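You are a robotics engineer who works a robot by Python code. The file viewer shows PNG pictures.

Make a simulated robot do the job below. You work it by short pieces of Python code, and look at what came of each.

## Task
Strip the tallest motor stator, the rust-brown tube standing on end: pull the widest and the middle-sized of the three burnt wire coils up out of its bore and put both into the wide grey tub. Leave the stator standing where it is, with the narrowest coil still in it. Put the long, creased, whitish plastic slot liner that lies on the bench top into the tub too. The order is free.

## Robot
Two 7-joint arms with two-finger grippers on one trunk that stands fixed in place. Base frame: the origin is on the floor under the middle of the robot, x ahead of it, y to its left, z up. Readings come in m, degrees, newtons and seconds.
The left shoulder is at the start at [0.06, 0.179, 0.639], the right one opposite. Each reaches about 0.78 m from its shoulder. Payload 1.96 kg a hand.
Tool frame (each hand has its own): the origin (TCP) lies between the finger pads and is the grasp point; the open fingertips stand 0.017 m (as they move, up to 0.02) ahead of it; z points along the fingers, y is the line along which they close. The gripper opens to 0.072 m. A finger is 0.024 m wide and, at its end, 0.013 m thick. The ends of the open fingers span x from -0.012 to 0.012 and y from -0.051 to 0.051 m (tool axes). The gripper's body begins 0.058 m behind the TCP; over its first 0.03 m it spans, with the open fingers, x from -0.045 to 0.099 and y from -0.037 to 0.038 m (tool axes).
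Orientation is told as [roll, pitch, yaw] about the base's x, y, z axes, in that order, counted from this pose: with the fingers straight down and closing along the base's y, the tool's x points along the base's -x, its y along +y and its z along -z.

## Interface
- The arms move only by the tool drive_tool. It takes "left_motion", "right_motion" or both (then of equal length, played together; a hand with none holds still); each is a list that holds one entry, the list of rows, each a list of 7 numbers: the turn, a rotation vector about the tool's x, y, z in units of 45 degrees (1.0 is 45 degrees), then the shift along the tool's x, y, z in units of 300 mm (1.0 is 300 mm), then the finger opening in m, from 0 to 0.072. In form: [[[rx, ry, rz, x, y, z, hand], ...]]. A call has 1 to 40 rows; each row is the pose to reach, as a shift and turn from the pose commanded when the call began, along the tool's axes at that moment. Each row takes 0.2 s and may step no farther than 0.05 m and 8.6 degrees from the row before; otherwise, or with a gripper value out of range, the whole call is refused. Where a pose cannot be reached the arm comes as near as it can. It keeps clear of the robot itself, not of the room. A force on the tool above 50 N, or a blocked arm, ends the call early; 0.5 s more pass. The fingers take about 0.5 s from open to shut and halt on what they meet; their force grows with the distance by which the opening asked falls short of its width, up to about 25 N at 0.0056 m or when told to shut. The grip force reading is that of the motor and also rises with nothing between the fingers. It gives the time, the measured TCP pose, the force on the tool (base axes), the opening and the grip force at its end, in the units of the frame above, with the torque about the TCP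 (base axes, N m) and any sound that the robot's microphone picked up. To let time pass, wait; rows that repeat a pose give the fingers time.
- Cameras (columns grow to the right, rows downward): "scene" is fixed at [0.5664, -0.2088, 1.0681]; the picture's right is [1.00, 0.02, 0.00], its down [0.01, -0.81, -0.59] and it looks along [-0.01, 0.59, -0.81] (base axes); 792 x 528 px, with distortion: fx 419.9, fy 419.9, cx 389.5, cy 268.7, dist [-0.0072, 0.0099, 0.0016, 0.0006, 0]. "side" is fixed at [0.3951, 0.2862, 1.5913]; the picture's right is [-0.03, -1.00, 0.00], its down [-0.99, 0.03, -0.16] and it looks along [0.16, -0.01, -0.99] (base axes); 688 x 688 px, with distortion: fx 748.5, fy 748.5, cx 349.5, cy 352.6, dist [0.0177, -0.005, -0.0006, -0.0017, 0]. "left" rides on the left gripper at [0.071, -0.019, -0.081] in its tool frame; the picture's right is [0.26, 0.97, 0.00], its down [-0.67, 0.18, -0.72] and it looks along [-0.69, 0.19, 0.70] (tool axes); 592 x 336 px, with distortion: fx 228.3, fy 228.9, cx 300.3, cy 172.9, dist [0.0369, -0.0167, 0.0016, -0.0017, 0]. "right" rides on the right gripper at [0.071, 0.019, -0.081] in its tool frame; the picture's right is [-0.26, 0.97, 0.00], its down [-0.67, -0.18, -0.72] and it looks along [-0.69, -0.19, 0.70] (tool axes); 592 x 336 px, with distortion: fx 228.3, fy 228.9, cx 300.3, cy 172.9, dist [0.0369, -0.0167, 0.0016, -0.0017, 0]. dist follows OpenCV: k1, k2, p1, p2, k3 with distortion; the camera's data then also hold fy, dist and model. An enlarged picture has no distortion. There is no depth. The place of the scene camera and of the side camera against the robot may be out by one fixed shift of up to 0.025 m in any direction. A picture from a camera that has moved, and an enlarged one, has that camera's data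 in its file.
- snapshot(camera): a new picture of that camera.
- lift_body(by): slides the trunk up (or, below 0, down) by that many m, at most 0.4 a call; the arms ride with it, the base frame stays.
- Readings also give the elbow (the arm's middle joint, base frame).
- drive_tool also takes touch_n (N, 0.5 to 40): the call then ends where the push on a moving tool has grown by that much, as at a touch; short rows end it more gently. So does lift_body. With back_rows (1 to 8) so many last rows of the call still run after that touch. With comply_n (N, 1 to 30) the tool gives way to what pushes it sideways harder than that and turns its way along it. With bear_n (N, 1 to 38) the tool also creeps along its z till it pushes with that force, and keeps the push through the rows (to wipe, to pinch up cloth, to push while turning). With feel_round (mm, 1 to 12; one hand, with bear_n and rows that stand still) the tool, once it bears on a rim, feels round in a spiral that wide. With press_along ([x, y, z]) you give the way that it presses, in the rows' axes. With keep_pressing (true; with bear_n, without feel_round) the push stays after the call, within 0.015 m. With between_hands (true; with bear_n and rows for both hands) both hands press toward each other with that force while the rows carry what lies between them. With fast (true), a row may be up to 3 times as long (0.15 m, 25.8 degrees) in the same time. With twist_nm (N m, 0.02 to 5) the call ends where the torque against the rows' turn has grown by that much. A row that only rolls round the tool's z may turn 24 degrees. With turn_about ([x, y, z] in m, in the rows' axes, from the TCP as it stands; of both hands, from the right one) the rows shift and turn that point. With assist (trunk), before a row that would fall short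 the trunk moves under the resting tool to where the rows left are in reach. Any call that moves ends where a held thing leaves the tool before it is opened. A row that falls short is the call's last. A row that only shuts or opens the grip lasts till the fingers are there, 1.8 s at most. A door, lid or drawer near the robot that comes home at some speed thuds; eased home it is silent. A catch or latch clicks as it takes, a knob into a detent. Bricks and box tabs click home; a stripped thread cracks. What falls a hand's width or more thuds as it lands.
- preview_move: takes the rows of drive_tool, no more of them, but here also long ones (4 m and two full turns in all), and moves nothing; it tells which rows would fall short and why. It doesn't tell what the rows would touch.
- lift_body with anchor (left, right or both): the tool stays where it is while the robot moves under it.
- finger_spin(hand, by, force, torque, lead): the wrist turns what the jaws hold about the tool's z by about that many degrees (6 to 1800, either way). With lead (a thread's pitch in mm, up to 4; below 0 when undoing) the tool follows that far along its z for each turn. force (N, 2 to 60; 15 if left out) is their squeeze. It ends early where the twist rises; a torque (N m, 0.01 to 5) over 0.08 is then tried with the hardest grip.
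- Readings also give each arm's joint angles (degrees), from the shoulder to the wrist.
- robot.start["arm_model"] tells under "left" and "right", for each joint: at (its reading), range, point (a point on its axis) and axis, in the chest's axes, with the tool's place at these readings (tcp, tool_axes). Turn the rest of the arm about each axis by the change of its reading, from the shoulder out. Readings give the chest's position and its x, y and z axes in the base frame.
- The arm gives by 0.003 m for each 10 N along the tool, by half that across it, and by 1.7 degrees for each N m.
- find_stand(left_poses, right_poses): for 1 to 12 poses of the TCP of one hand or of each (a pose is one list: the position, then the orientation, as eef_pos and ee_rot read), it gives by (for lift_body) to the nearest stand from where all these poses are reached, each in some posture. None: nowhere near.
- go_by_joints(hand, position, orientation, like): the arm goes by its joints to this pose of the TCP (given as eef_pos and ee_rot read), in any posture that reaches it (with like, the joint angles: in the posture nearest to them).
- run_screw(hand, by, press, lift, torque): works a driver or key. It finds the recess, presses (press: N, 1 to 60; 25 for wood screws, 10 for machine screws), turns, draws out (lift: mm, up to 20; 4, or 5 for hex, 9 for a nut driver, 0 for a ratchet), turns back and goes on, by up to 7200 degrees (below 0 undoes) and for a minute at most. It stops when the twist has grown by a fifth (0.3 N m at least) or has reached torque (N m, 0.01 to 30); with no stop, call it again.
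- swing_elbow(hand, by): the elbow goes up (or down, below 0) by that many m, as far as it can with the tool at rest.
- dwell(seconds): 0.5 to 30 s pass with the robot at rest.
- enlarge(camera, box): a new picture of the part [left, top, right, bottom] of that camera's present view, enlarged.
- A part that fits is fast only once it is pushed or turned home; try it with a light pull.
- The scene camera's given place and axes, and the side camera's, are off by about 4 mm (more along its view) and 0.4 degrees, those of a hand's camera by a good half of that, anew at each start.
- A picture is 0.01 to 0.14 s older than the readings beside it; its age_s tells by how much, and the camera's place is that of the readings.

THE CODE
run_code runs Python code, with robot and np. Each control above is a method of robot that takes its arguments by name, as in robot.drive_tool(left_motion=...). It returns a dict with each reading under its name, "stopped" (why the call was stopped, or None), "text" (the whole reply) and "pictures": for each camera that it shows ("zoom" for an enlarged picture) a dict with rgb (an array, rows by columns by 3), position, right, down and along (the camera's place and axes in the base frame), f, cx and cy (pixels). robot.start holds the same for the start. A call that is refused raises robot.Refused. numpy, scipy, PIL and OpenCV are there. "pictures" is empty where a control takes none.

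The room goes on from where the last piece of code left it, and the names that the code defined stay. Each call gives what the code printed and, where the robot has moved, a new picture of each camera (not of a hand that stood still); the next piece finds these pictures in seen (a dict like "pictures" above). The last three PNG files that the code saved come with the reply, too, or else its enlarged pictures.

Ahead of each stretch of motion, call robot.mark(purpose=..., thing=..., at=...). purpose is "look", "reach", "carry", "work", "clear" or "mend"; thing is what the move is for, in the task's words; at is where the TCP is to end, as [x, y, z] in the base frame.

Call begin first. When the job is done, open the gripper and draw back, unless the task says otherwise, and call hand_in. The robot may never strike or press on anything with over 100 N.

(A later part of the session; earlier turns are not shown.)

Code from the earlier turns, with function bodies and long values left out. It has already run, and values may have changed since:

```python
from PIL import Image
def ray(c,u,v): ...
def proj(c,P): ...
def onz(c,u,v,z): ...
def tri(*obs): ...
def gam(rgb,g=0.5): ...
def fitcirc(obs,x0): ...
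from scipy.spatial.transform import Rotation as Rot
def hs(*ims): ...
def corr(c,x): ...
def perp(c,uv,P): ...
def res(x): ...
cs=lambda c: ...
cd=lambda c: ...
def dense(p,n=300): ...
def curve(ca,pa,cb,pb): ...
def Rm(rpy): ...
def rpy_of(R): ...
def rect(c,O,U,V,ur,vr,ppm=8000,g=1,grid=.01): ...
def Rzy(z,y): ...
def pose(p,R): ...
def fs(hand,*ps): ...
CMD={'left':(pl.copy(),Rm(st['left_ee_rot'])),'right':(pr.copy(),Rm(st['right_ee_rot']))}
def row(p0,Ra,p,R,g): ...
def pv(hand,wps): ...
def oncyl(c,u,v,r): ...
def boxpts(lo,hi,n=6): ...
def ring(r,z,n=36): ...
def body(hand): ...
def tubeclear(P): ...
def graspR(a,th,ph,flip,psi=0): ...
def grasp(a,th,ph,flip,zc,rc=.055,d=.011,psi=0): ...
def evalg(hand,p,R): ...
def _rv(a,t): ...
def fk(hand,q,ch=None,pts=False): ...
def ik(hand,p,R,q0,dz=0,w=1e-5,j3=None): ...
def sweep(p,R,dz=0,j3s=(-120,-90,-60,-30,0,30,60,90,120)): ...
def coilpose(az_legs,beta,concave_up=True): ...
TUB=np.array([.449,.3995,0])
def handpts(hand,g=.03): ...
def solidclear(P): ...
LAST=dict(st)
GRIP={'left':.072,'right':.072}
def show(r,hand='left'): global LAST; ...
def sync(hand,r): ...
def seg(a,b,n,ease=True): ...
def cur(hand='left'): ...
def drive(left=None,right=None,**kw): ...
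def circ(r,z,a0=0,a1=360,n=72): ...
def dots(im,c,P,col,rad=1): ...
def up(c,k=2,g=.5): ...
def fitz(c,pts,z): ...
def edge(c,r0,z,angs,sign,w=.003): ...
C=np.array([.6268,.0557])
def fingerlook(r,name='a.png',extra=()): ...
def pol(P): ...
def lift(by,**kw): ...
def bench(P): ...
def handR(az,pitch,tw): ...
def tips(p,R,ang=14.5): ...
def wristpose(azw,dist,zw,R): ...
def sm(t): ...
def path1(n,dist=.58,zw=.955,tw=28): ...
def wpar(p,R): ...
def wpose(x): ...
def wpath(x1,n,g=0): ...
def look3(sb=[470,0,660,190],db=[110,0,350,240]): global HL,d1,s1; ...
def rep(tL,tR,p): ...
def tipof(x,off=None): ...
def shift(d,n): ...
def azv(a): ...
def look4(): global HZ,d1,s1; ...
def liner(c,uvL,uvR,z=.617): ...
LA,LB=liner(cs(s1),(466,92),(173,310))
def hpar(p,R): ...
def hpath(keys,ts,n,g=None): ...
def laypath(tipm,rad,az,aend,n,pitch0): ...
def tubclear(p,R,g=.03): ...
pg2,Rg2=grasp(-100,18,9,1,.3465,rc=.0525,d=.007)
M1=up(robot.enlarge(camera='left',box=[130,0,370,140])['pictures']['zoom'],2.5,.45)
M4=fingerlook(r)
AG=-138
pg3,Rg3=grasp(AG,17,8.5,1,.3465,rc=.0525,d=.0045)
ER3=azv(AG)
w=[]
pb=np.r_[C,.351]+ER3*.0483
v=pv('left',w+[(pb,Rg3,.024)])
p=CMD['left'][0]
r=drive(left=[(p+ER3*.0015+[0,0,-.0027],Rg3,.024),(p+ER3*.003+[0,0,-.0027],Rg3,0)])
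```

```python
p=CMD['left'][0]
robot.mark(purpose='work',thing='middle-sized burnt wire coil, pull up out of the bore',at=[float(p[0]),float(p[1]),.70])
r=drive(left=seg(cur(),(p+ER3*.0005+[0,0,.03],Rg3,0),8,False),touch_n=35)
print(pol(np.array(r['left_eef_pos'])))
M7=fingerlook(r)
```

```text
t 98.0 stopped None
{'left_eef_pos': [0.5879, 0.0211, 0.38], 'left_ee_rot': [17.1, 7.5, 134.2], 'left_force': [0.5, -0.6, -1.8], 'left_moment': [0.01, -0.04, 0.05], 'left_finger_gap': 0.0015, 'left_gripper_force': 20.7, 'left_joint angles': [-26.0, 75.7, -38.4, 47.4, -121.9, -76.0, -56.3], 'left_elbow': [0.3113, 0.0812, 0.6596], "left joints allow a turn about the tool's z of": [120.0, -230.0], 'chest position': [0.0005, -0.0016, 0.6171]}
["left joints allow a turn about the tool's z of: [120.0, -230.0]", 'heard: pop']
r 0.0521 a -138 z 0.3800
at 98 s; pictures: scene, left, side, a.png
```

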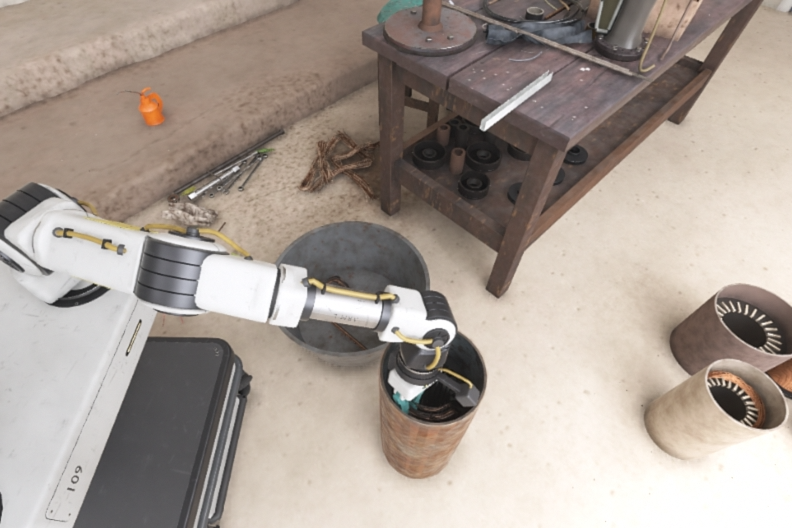

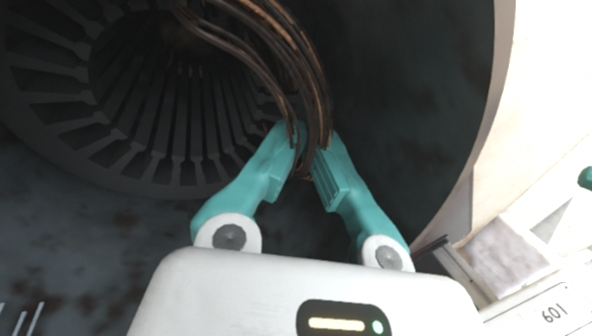

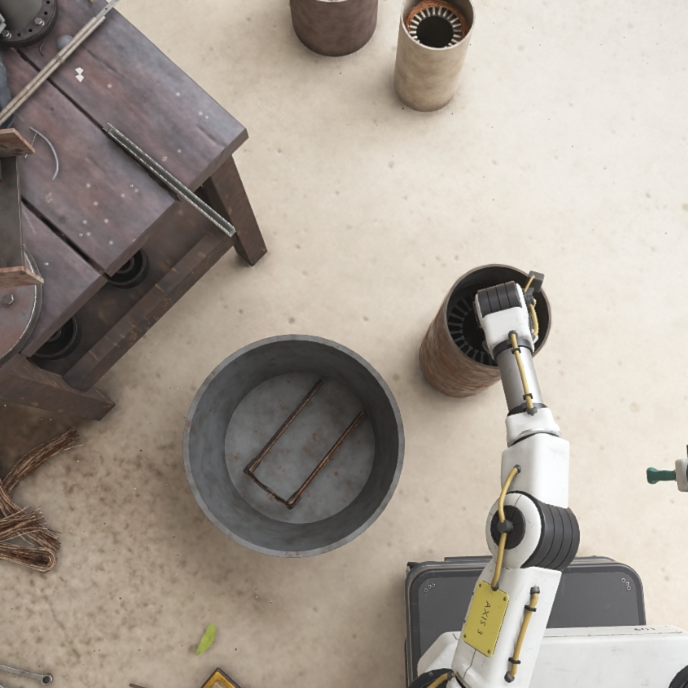

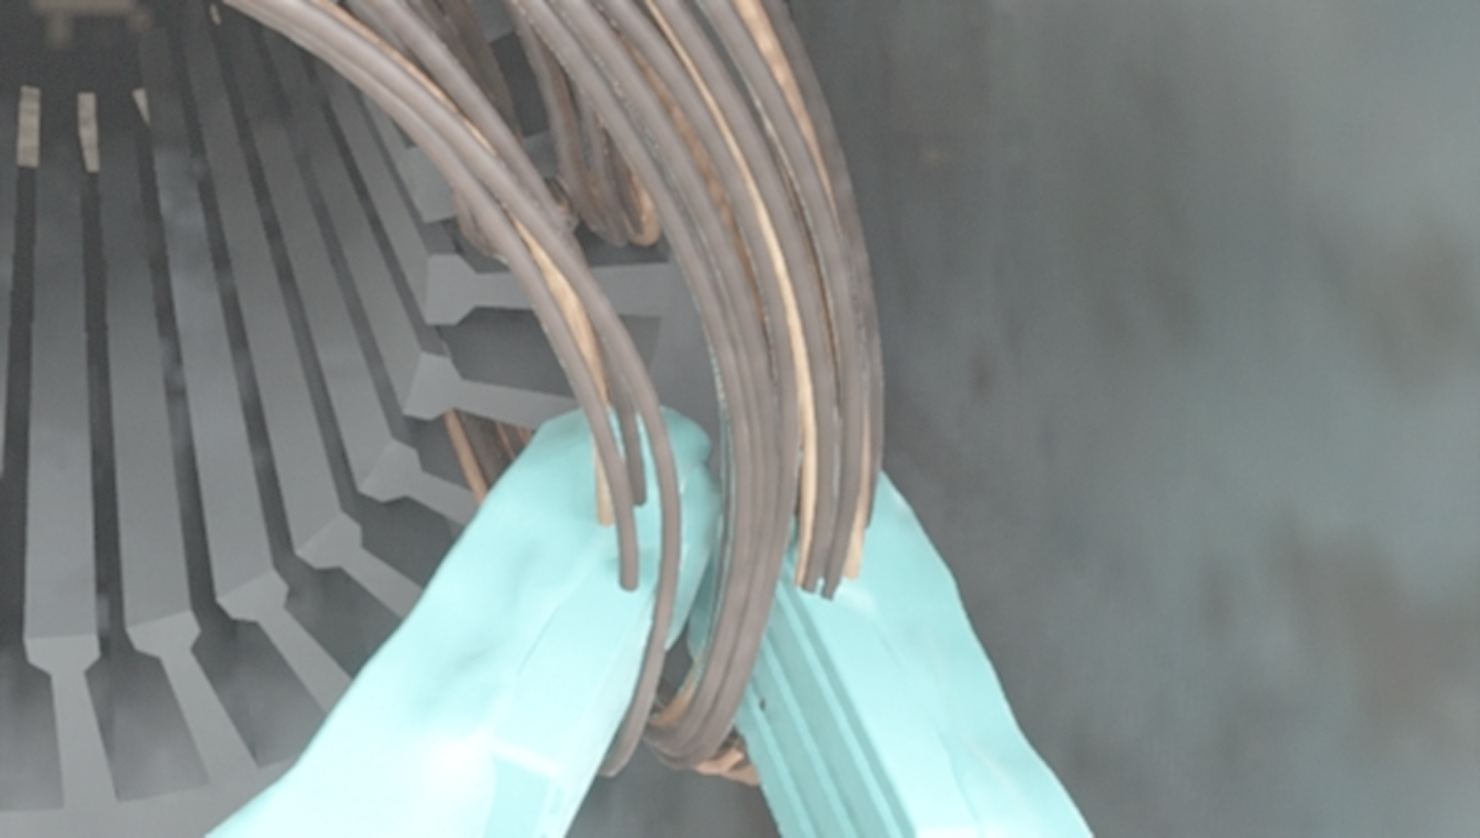

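```python
r=lift(.325,touch_n=15)
s1=robot.enlarge(camera='scene',box=[310,240,550,460])['pictures']['zoom']
d1=robot.enlarge(camera='side',box=[440,240,640,440])['pictures']['zoom']
R1=up(robot.enlarge(camera='right',box=[330,40,592,280])['pictures']['zoom'],2,.8)
Image.fromarray(hs(s1['rgb'],gam(d1['rgb'],.6))).save('b.png');Image.fromarray(R1['rgb']).save('c.png')
```

```text
t 118.8 stopped None
{'left_eef_pos': [0.5876, 0.0219, 0.7044], 'left_ee_rot': [17.2, 7.5, 134.2], 'left_force': [0.2, -0.8, -2.0], 'left_moment': [0.03, 0.01, 0.0], 'left_finger_gap': 0.0, 'left_gripper_force': 20.2, 'left_joint angles': [-25.5, 75.4, -36.7, 47.4, -123.4, -75.4, -56.1], 'left_elbow': [0.3112, 0.084, 0.9866], 'chest position': [0.0024, -0.0003, 0.9438]}
['trunk travel left (down, up): [-0.491, 0.499]']
at 119 s; pictures: scene, right, left, side, b.png, c.png
```

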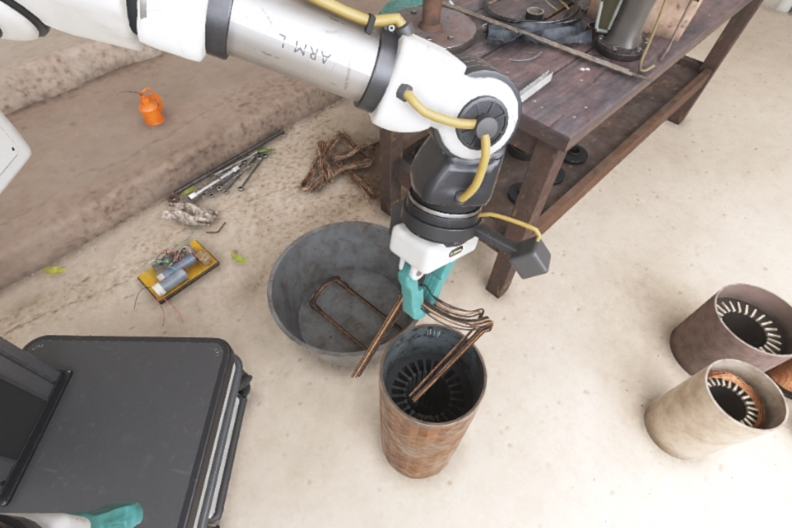

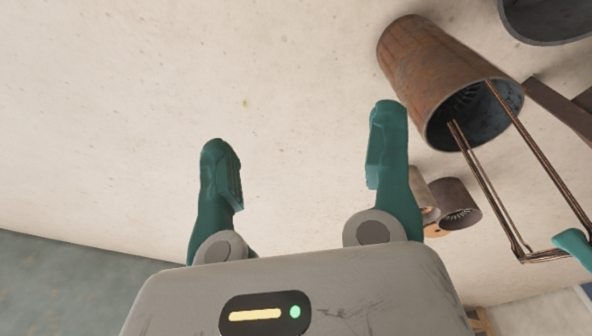

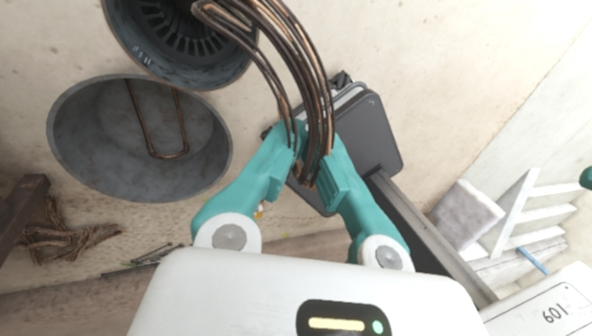

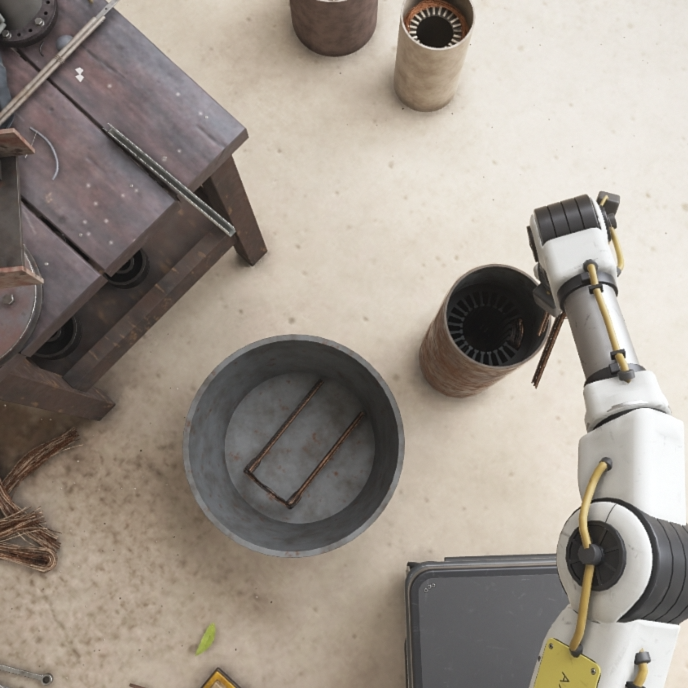

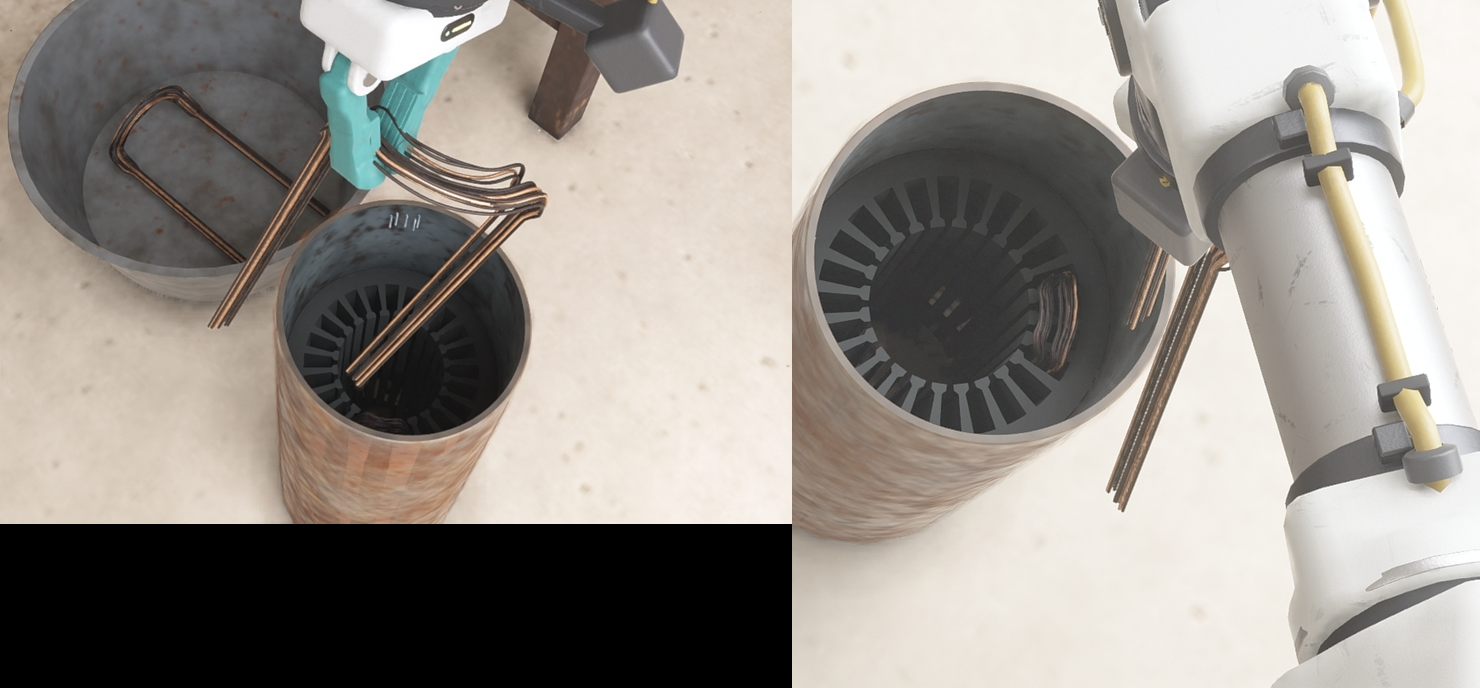

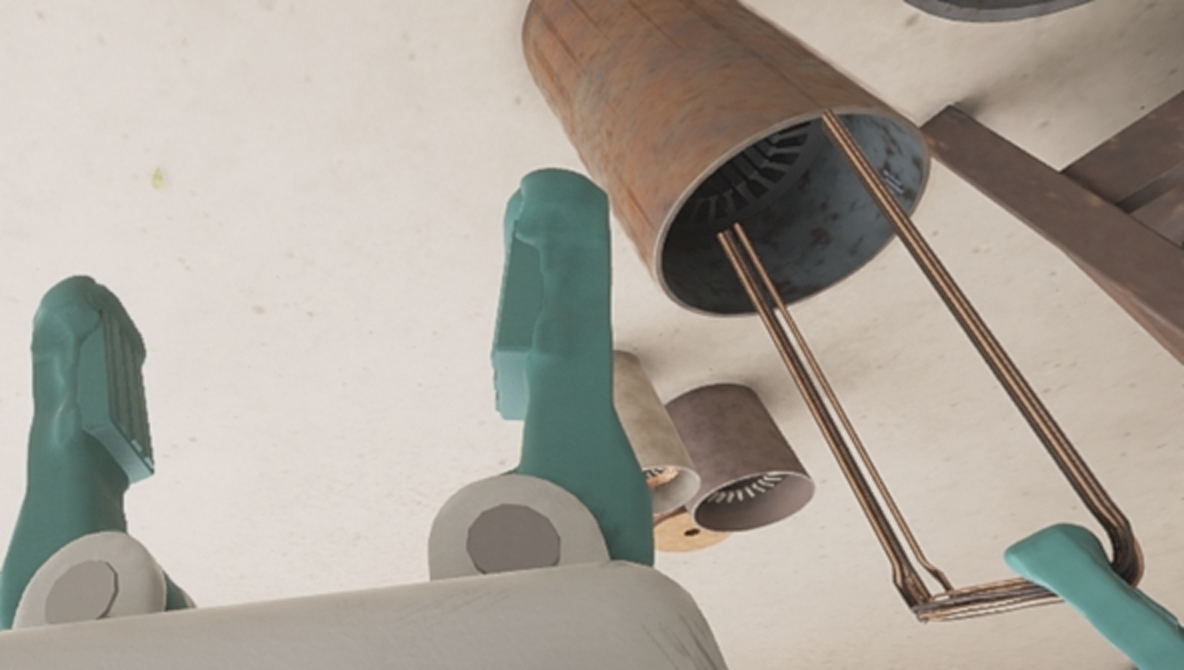

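```python
p,R=np.array(r['left_eef_pos']),Rm(r['left_ee_rot'])
tA,e=tri((cs(s1),217,327),(cd(d1),1116-792,501),(R1,826,113));print(e)
tB,e=tri((cs(s1),355,380),(cd(d1),1139-792,323),(R1,729,230));print(e)
rep(tB,tA,p)
nB,e=tri((cs(s1),540,200),(R1,925,605));print(nB,nB-p,e,np.linalg.norm(tA-p),np.linalg.norm(tB-p))
print(hpar(*CMD['left']))
d2=robot.enlarge(camera='side',box=[175,325,415,565])['pictures']['zoom']
Image.fromarray(rect(cd(d2),TUB+[0,0,.018],[0,-1,0],[-1,0,0],(-.2,.2),(-.2,.2),2000,.7,.02)).save('a.png')
```

```text
[0.0006225374627578526, 0.0004854399441630071, 0.0005013066858421285]
[0.0014496318239938363, 0.0014464690479918927, 0.00030447510271388684]
L [ 5.912e-01 -4.000e-04  4.618e-01] off [ 0.0036 -0.0223 -0.2426] |0.0226| az -81 reach 0.5616 bench [-0.236  -0.4997]
R [0.5085 0.0217 0.4857] off [-7.910e-02 -2.000e-04 -2.187e-01] |0.0791| az -180 reach 0.4762 bench [-0.1616 -0.5421]
span 0.0889 coil az -105 tilt -15.6
[0.66264649 0.0064806  0.67961117] [ 0.07504649 -0.0154194  -0.02478883] [0.0004969782437991492, 0.0004969782437990794] 0.23253362367234906 0.2436553215071186
[5.88305098e-01 2.10390346e-02 7.05000000e-01 2.24392768e+02
 7.28373570e+01 7.77601889e+00]
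at 119 s; pictures: a.png
```

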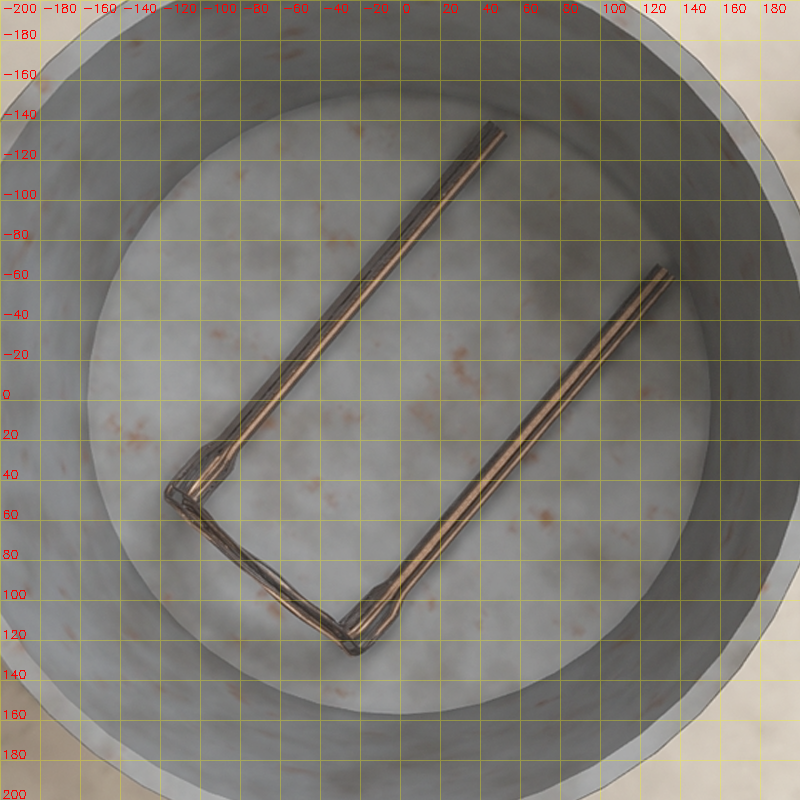

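```python
def hpar(p,R):
    e=rpy_of(R);return np.r_[p,(e[2]+90+200)%360-200,90-e[0],e[1]]
h0=hpar(*CMD['left']);print(h0)
f=azv(45);l=azv(135);Bf=TUB+.125*f+.042*l+[0,0,.016]
pt=Bf-.0206*f-.0093*l;pt[2]=.60
k2=np.r_[pt,h0[3]+150,h0[4],h0[5]]
k1=(h0+k2)/2;k1[2]=.705;k1[0]-=.01
w=hpath([k1,k2],[.5,1],30)
print(max(np.degrees(Rot.from_matrix(w[i][1].T@w[i+1][1]).magnitude()) for i in range(len(w)-1)))
LAY=[]
for i,(a,lam) in enumerate([(6,.012),(20,.048),(36,.072),(52,.074),(68,.074),(83.3,.074)]):
    rho=np.sqrt(.242**2-lam**2);pp=Bf-f*rho*np.sin(np.radians(a))-l*lam+[0,0,rho*np.cos(np.radians(a))]
    LAY.append(np.r_[pp,k2[3]+15*(i+1)/6,k2[4]+(86-k2[4])*(i+1)/6,k2[5]*(5-i)/6])
q=np.array(LAST['left_joint angles'])
for p,R,g in w[4::5]:
    q,e=ik('left',p,R,q,.306);print(np.round(p,3),np.round(q),round(e,4))
for k in LAY:
    q,e=ik('left',k[:3],handR(*k[3:]),q,.017);print(np.round(k,3),np.round(q),round(e,4),round(tubclear(k[:3],handR(*k[3:]),.024),3))
print(pv('left',w))
```

```text
[ 5.88305098e-01  2.10390346e-02  7.05000000e-01 -1.35607232e+02
  7.28373570e+01  7.77601889e+00]
6.64444444444446
[0.577 0.065 0.705] [ -26.   69.  -38.   64. -119.  -68.  -55.] 0.0
[0.554 0.162 0.705] [ -25.   61.  -43.   85. -110.  -58.  -48.] 0.0
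[0.534 0.259 0.705] [ -20.   59.  -47.   95. -103.  -52.  -36.] 0.0
[0.519 0.356 0.678] [-12.  64. -48.  94. -95. -46. -20.] 0.0
[0.505 0.452 0.627] [ -1.  77. -49.  83. -92. -41.   6.] 0.0
[0.5   0.496 0.6  ] [  4.  85. -51.  73. -94. -40.  24.] 0.0
[ 0.498  0.491  0.256 16.893 75.031  6.48 ] [  7.  93. -50.  63. -96. -39.  32.] 0.0 0.093
[ 0.484  0.426  0.239 19.393 77.225  5.184] [ -2.  91. -46.  75. -93. -35.  33.] 0.0 0.131
[ 0.463  0.371  0.203 21.893 79.419  3.888] [ -8.  92. -40.  80. -89. -31.  34.] 0.0 0.139
[ 0.432  0.337  0.158 24.393 81.612  2.592] [ -9.  96. -35.  81. -83. -28.  32.] 0.0 0.087
[ 0.409  0.314  0.102 26.893 83.806  1.296] [ -8. 104. -31.  73. -82. -25.  36.] 0.0 0.05
[3.9800e-01 3.0300e-01 4.3000e-02 2.9393e+01 8.6000e+01 0.0000e+00] [ -6. 118. -34.  55. -88. -26.  52.] 0.0 0.023
every row is in reach
at 119 s; pictures: scene, side
```

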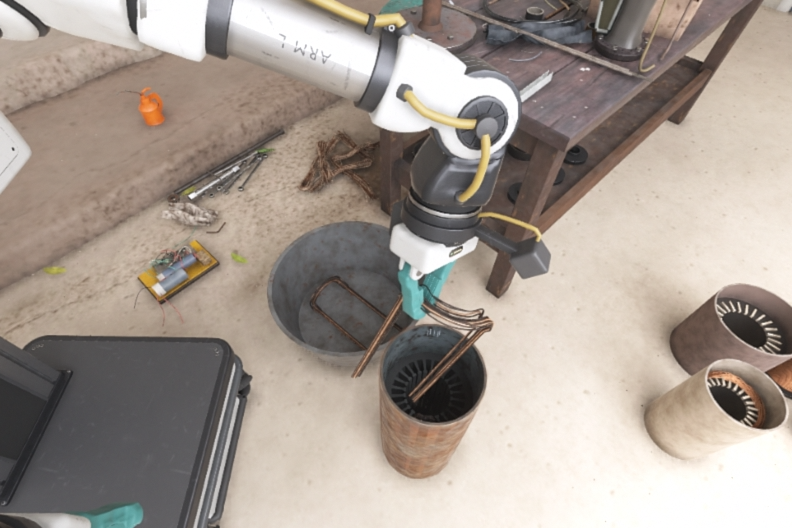

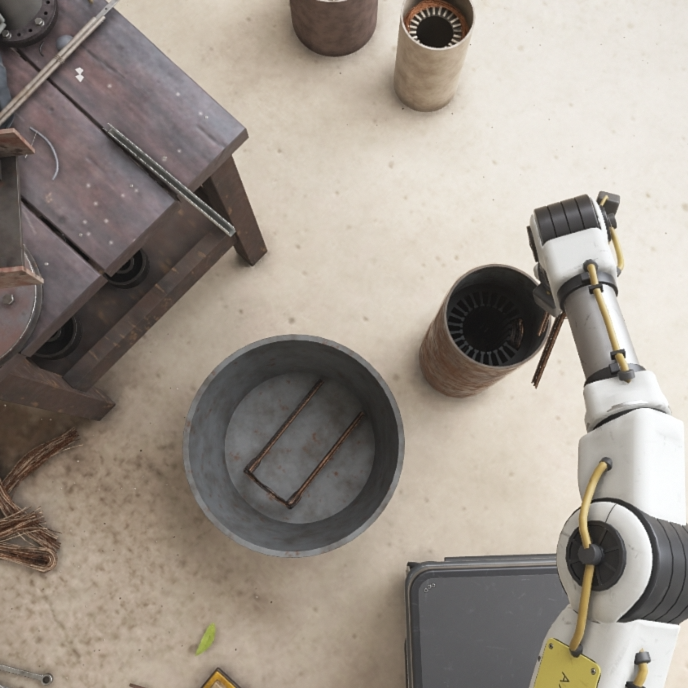

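```python
robot.mark(purpose='carry',thing='middle-sized coil, into the grey tub',at=LAY[-1][:3].tolist())
r=drive(left=w)
if not r['stopped']: r=lift(-.29)
def looktub():
    global s1,d1
    s1=robot.enlarge(camera='scene',box=[250,180,460,380])['pictures']['zoom'];d1=robot.enlarge(camera='side',box=[165,315,415,565])['pictures']['zoom']
    Image.fromarray(hs(gam(s1['rgb'],.7),gam(d1['rgb'],.7))).save('b.png')
looktub()
```

```text
t 125.3 stopped None
{'left_eef_pos': [0.499, 0.4989, 0.598], 'left_ee_rot': [17.6, 7.9, -75.4], 'left_force': [0.0, -0.2, -2.7], 'left_moment': [-0.01, 0.03, -0.04], 'left_finger_gap': 0.0, 'left_gripper_force': 20.5, 'left_joint angles': [4.3, 83.7, -50.2, 74.3, -93.8, -38.9, 22.2], 'left_elbow': [0.3267, 0.2245, 0.9494], "left joints allow a turn about the tool's z of": [200.0, -150.0], 'chest position': [0.0017, 0.0009, 0.9423]}
["left joints allow a turn about the tool's z of: [200.0, -150.0]"]
t 129.3 stopped None
{'left_eef_pos': [0.4983, 0.4982, 0.3097], 'left_ee_rot': [17.4, 7.8, -75.6], 'left_force': [-0.2, 0.4, -1.2], 'left_moment': [-0.01, 0.0, 0.0], 'left_finger_gap': 0.0, 'left_gripper_force': 19.6, 'left_joint angles': [4.5, 84.3, -50.3, 73.7, -93.7, -39.1, 22.4], 'left_elbow': [0.3277, 0.226, 0.6611], 'chest position': [0.0019, 0.0012, 0.6576]}
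['trunk travel left (down, up): [-0.201, 0.789]']
at 129 s; pictures: scene, right, left, side, b.png
```

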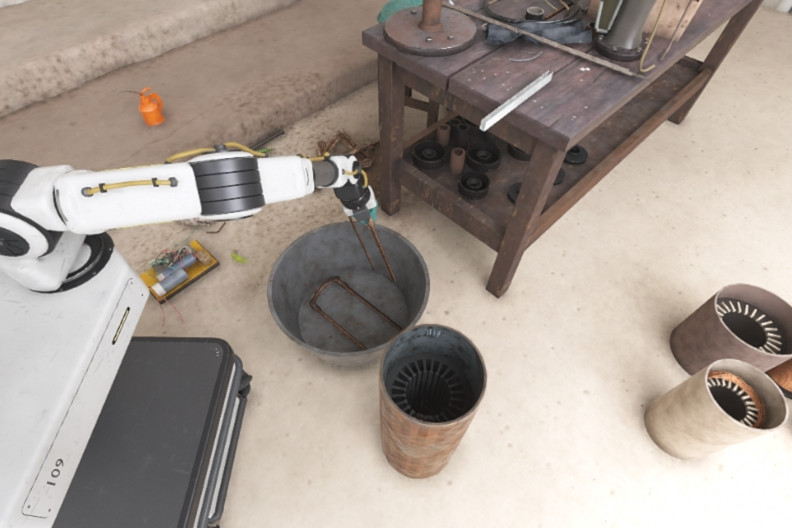

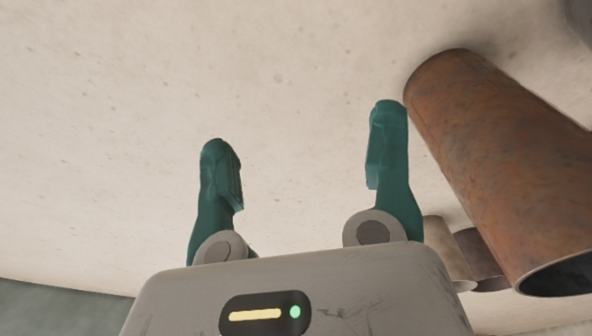

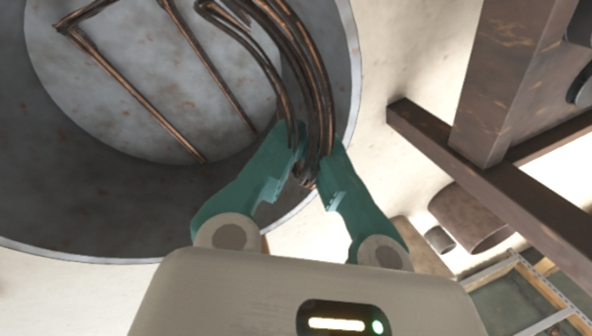

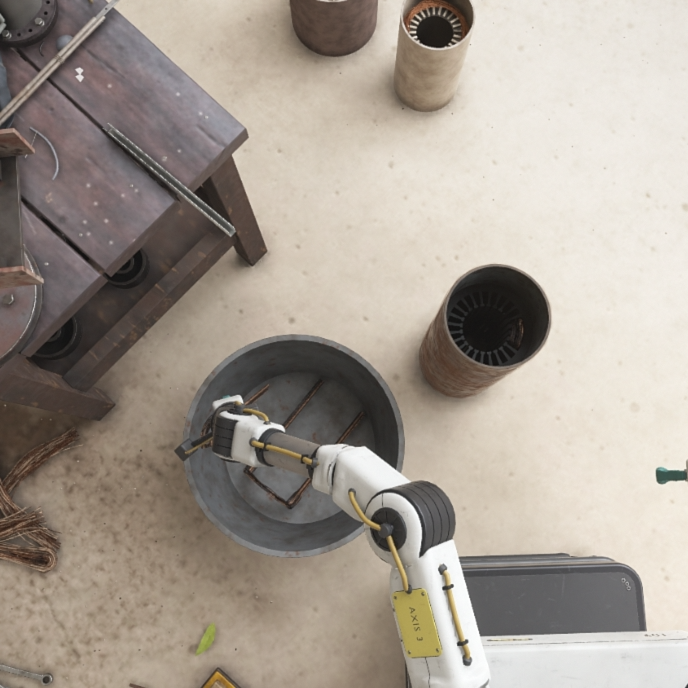

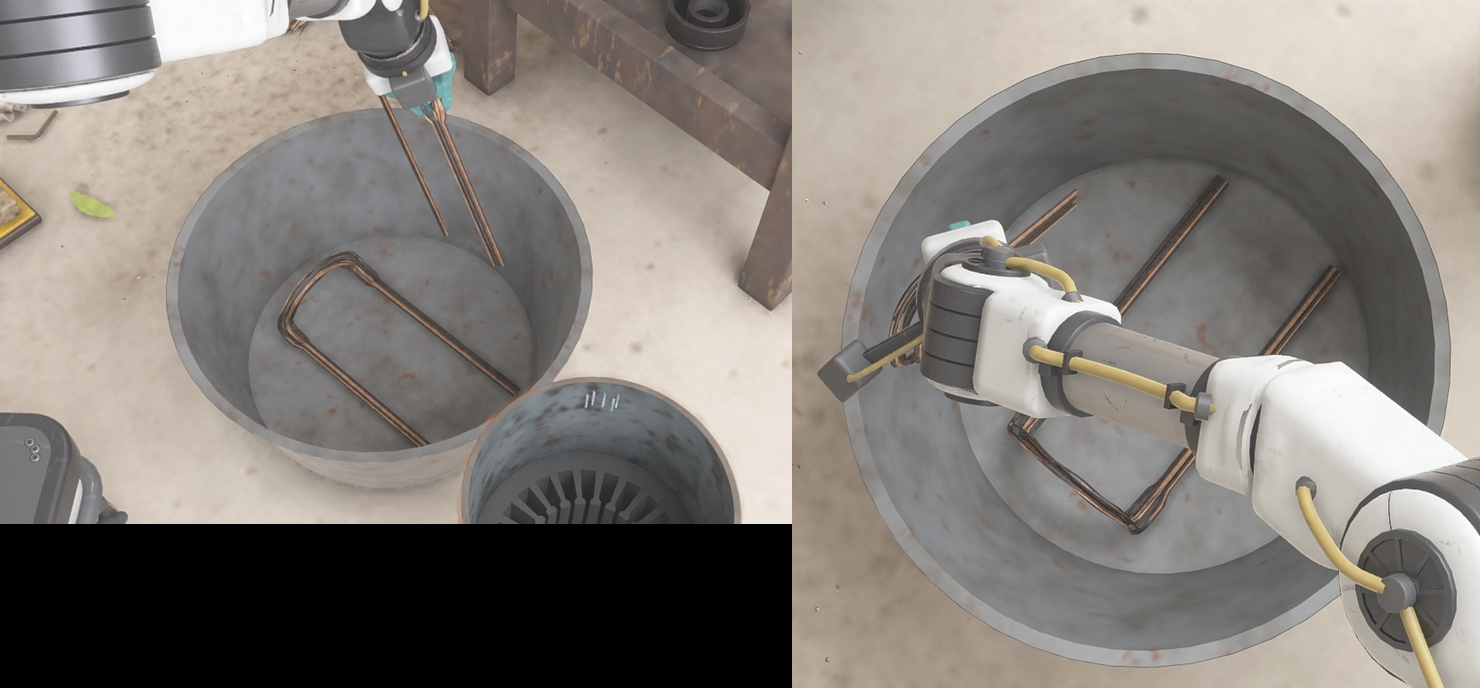

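```python
print(CMD['left'][0]);CMD['left'][0][2]=.310
print(tri((cs(s1),499,266),(cd(d1),1077-792,197))[0]-TUB)
w=hpath(LAY,np.linspace(.25,1,6),22);v=pv('left',w);print(v)
if v.startswith('every'):
    robot.mark(purpose='carry',thing='middle-sized coil, into the grey tub',at=LAY[-1][:3].tolist())
    r=drive(left=w);looktub()
```

```text
[0.49969956 0.49644434 0.3153    ]
[0.1163945  0.0541371  0.09638673]
every row is in reach
t 132.4 stopped stopped in row 11 (left hand): the held thing left the tool; the commanded pose is now the measured one
{'left_eef_pos': [0.472, 0.3952, 0.2208], 'left_ee_rot': [12.1, 4.6, -69.4], 'left_force': [-0.3, -0.8, 0.0], 'left_moment': [0.0, -0.01, 0.01], 'left_finger_gap': 0.0, 'left_gripper_force': 24.3, 'left_joint angles': [7.4, 82.3, -24.5, 78.9, -113.6, -19.0, 38.3], 'left_elbow': [0.331, 0.2248, 0.6623], "left joints allow a turn about the tool's z of": [240.0, -140.0], 'chest position': [0.0013, -0.0008, 0.6571]}
["left joints allow a turn about the tool's z of: [240.0, -140.0]", 'stopped in row 11 (left hand): the held thing left the tool; the commanded pose is now the measured one']
at 132 s; pictures: scene, left, side, b.png
```

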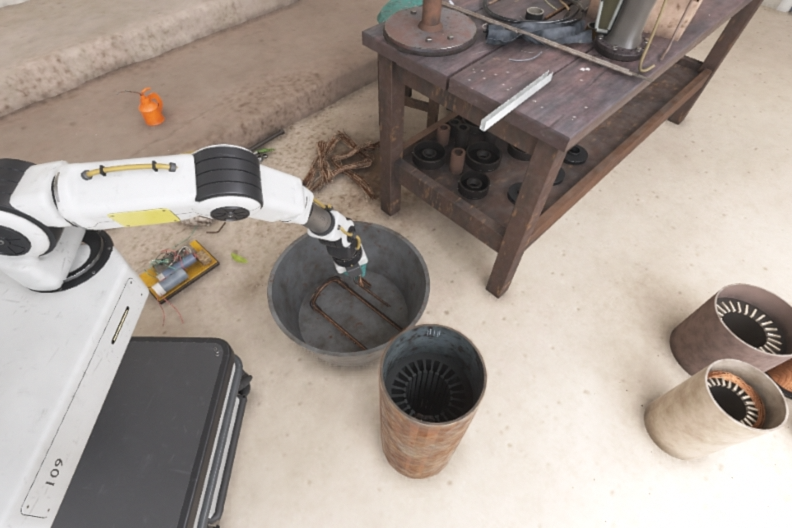

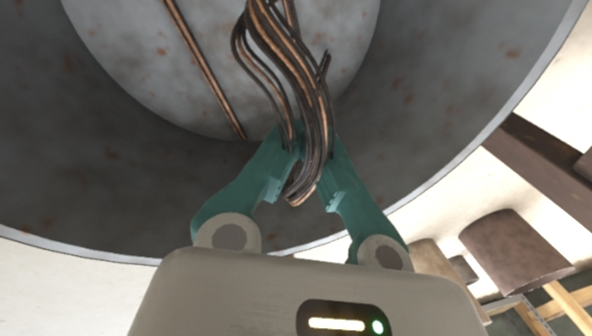

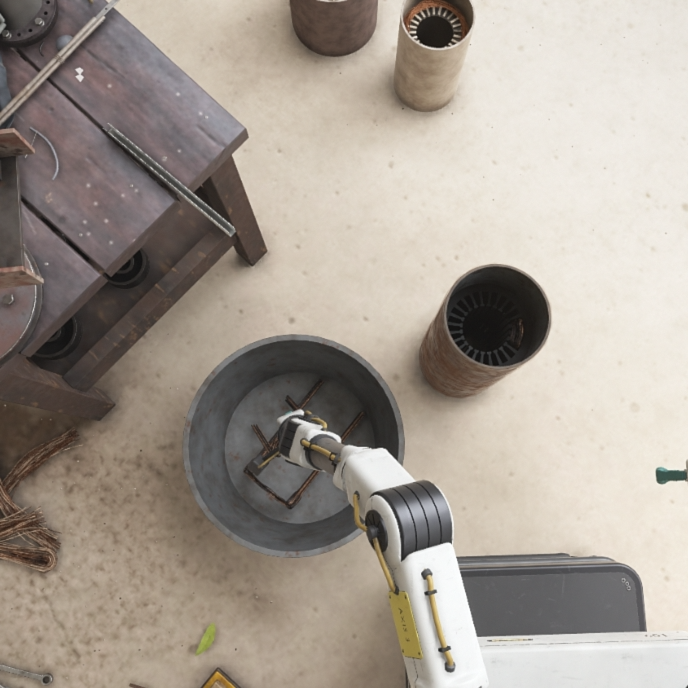

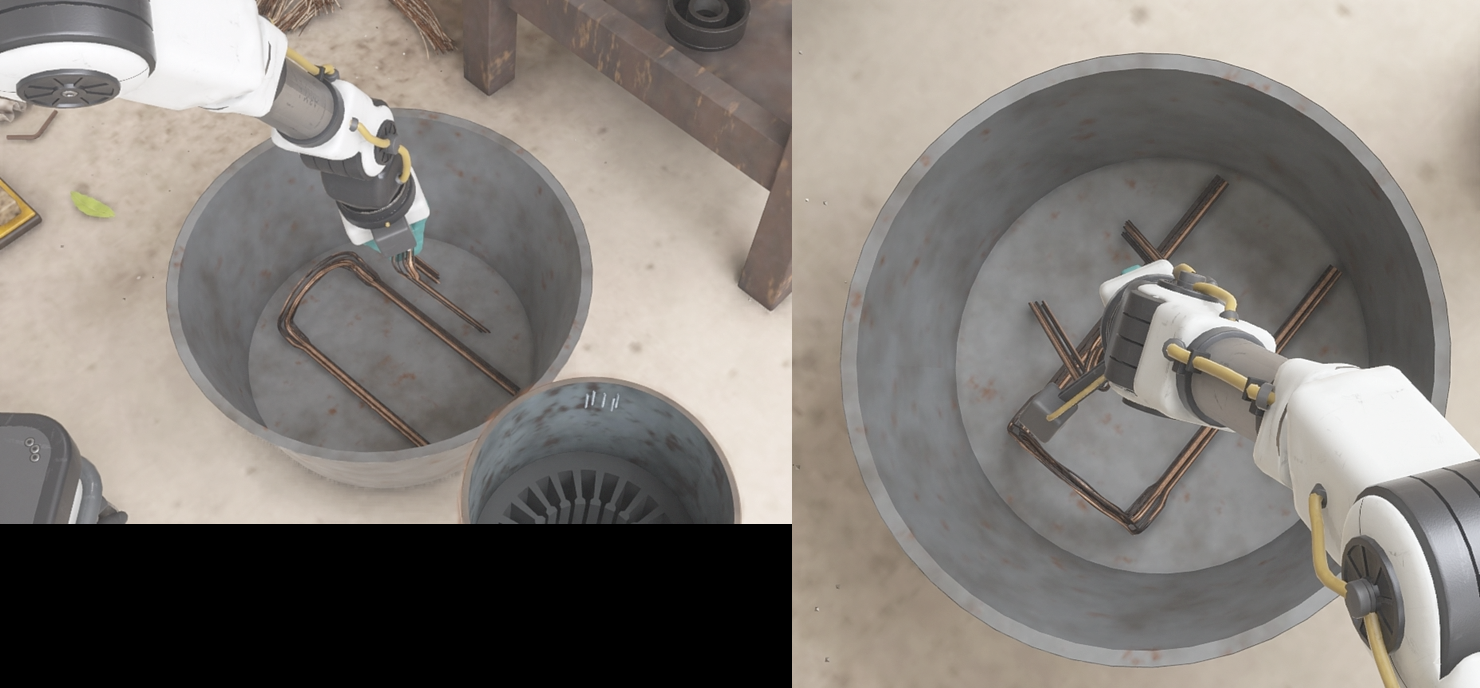

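```python
p=np.array(r['left_eef_pos'])
tA,e=tri((cs(s1),488,331),(cd(d1),1128-792,226));tB,e2=tri((cs(s1),438,279),(cd(d1),1037-792,303));print(tA-TUB,tB-TUB,e,e2)
rep(tB,tA,p);m=(tA+tB)/2;m[2]=.016;print((m-TUB)@f,(m-TUB)@l,(p-m)@f,(p-m)@l,np.hypot((p-m)@f,p[2]-m[2]))
rho=.229;lam=-(p-m)@l;h0=hpar(*CMD['left']);K=[]
for i,a in enumerate([42,56,70,83.3]):
    pp=m-f*rho*np.sin(np.radians(a))-l*lam+[0,0,rho*np.cos(np.radians(a))]
    ff=(pp-TUB)@f
    if ff<-.112:pp+=f*(-.112-ff)
    K.append(np.r_[pp,h0[3:]+(np.array([30,88,0])-h0[3:])*(i+1)/4])
w=hpath(K,[.3,.52,.74,1],14);cl=min(tubclear(p,R,.024) for p,R,g in w);v=pv('left',w);print(np.round(K,3),cl,v)
if v.startswith('every') and cl>.008:
    robot.mark(purpose='carry',thing='middle-sized coil, into the grey tub',at=K[-1][:3].tolist())
    r=drive(left=w);looktub()
```

```text
[0.10417618 0.02492965 0.00995854] [0.04659479 0.09542216 0.0071247 ] [0.0008857618975228811, 0.0008857618975230272] [0.0003521013174239731, 0.00035210131742387214]
L [0.4956 0.4949 0.0071] off [ 0.0236  0.0997 -0.2137] |0.1025| az 77 reach 0.5389 bench [ 0.1803 -0.2148]
R [0.5532 0.4244 0.01  ] off [ 0.0812  0.0292 -0.2108] |0.0863| az 20 reach 0.5518 bench [ 0.0898 -0.2244]
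span 0.0911 coil az 39 tilt -1.8
0.09585637621729282 -0.010754797025220203 -0.08263347940910443 -0.008549218101172535 0.2208423236593359
[[4.2200e-01 3.4500e-01 1.8600e-01 2.2950e+01 8.0425e+01 3.4500e+00]
 [3.9600e-01 3.1900e-01 1.4400e-01 2.5300e+01 8.2950e+01 2.3000e+00]
 [3.8300e-01 3.0700e-01 9.4000e-02 2.7650e+01 8.5475e+01 1.1500e+00]
 [3.8300e-01 3.0700e-01 4.3000e-02 3.0000e+01 8.8000e+01 0.0000e+00]] 0.017304185444517478 every row is in reach
t 136.0 stopped None
{'left_eef_pos': [0.3822, 0.3088, 0.0424], 'left_ee_rot': [2.2, -0.2, -59.9], 'left_force': [0.0, 0.4, 0.4], 'left_moment': [0.01, -0.04, 0.0], 'left_finger_gap': 0.0, 'left_gripper_force': 20.1, 'left_joint angles': [6.1, 114.1, -19.6, 55.7, -111.5, -18.2, 55.4], 'left_elbow': [0.2892, 0.2136, 0.5196], "left joints allow a turn about the tool's z of": [260.0, 0.0], 'chest position': [0.0005, 0.0005, 0.6591]}
["left joints allow a turn about the tool's z of: [260.0, 0.0]"]
at 136 s; pictures: scene, left, side, b.png
```

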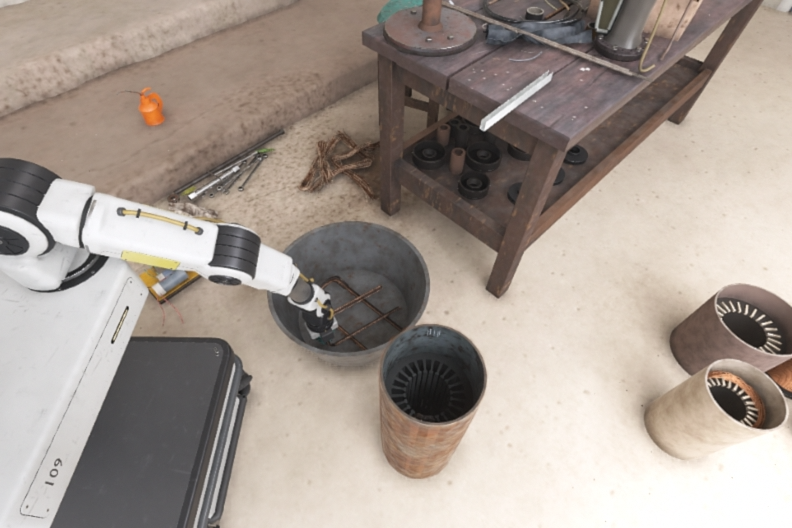

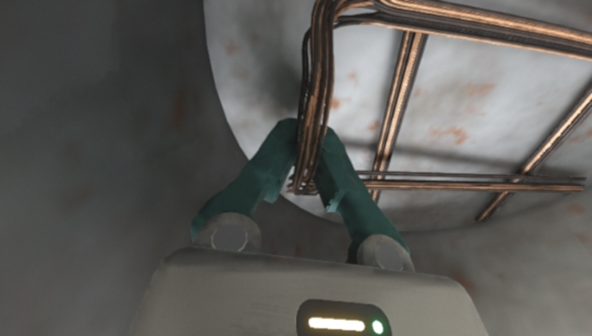

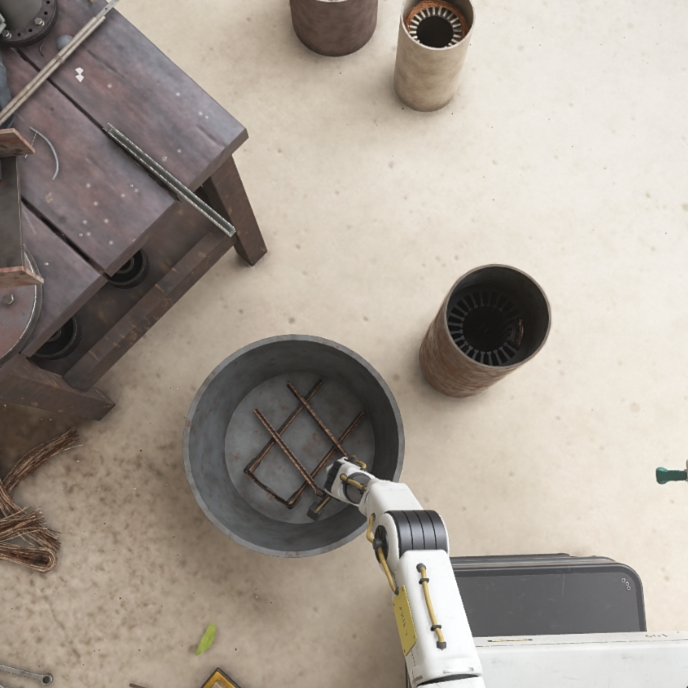

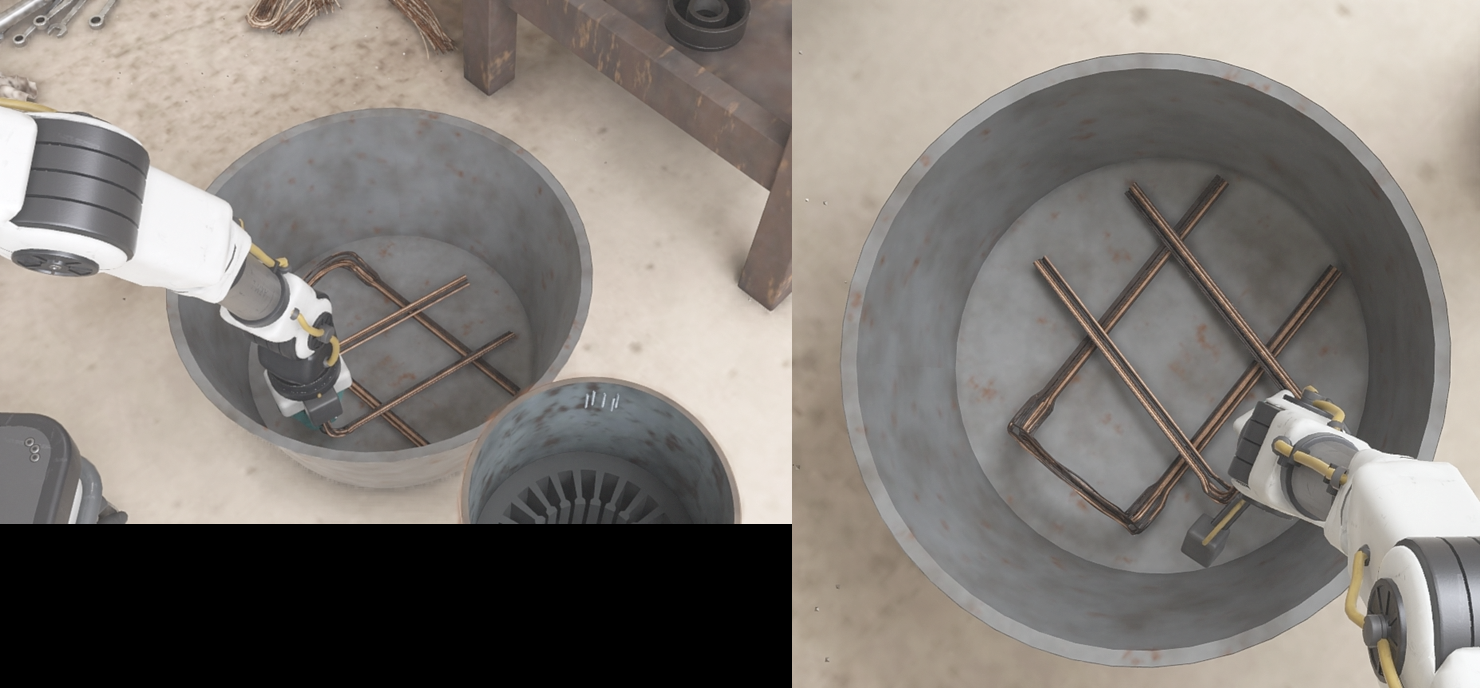

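```python
s1=robot.enlarge(camera='scene',box=[460,50,610,170])['pictures']['zoom'];d1=robot.enlarge(camera='side',box=[90,100,250,260])['pictures']['zoom']
Image.fromarray(hs(s1['rgb'],d1['rgb'])).save('b.png')
print(proj(cd(d1),[LA,LB]))
dL=(LA-LB)/np.linalg.norm(LA-LB);azL=np.degrees(np.arctan2(dL[1],dL[0]));print(azL)
RL=handR(azL-90,90,61);Pc=LB+dL*.022;Pc[2]=.608;pL=Pc-RL[:,2]*.009;print(pL,RL[:,2],RL[:,0])
pLa=pL-RL[:,2]*.05
h0=hpar(*CMD['left']);h3=np.r_[pLa,azL-90,90,61]
k1=np.r_[h0,.024];k1[2]+=.04
k2=np.r_[h0+(h3-h0)*.2,.028];k2[:3]=[.44,.345,.26]
k3=np.r_[h0+(h3-h0)*.8,.038];k3[:3]=[.61,.385,.57]
GRIP['left']=.024;KL=[k1,k2,k3,np.r_[h3,.04]];w=hpath(KL,[.13,.38,.76,1],24);GRIP['left']=0
print(max(np.linalg.norm(w[i+1][0]-w[i][0]) for i in range(len(w)-1)),max(np.degrees(Rot.from_matrix(w[i][1].T@w[i+1][1]).magnitude()) for i in range(len(w)-1)),min(tubclear(p,R) for p,R,g in w))
q=np.array(LAST['left_joint angles'])
for p,R,g in w[3::4]+[(pL,RL,0)]:
    q,e=ik('left',p,R,q,.02);print(np.round(p,3),np.round(q),round(e,4))
print(pv('left',w+[(pL,RL,.04),(pL+[0,0,.02],RL,.04)]))
```

```text
[[ 68.31821388 109.76520225]
 [603.75386757 557.12273631]]
47.74704392731637
[0.72709506 0.45612615 0.61236329] [ 0.58809866  0.64737902 -0.48480962] [0.32598841 0.35884805 0.87461971]
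0.044618461782099245 7.181424950931993 0.016032501682780087
[0.385 0.308 0.101] [   8.   98.  -14.   75. -111.  -13.   45.] 0.0
[0.426 0.338 0.223] [  -7.   81.  -30.   89. -121.  -24.   53.] 0.0
[0.486 0.358 0.365] [ -23.   71.  -50.   92. -136.  -35.   56.] 0.0
[0.568 0.374 0.515] [ -31.   66.  -65.   86. -149.  -35.   47.] 0.0
[0.644 0.398 0.599] [ -25.   65.  -66.   73. -153.  -28.   38.] 0.0
[0.698 0.424 0.637] [ -14.   67.  -63.   57. -152.  -25.   32.] 0.0
[0.727 0.456 0.612] [   0.   78.  -63.   32. -152.  -32.   38.] 0.0
every row is in reach
at 136 s; pictures: scene, side, b.png
```

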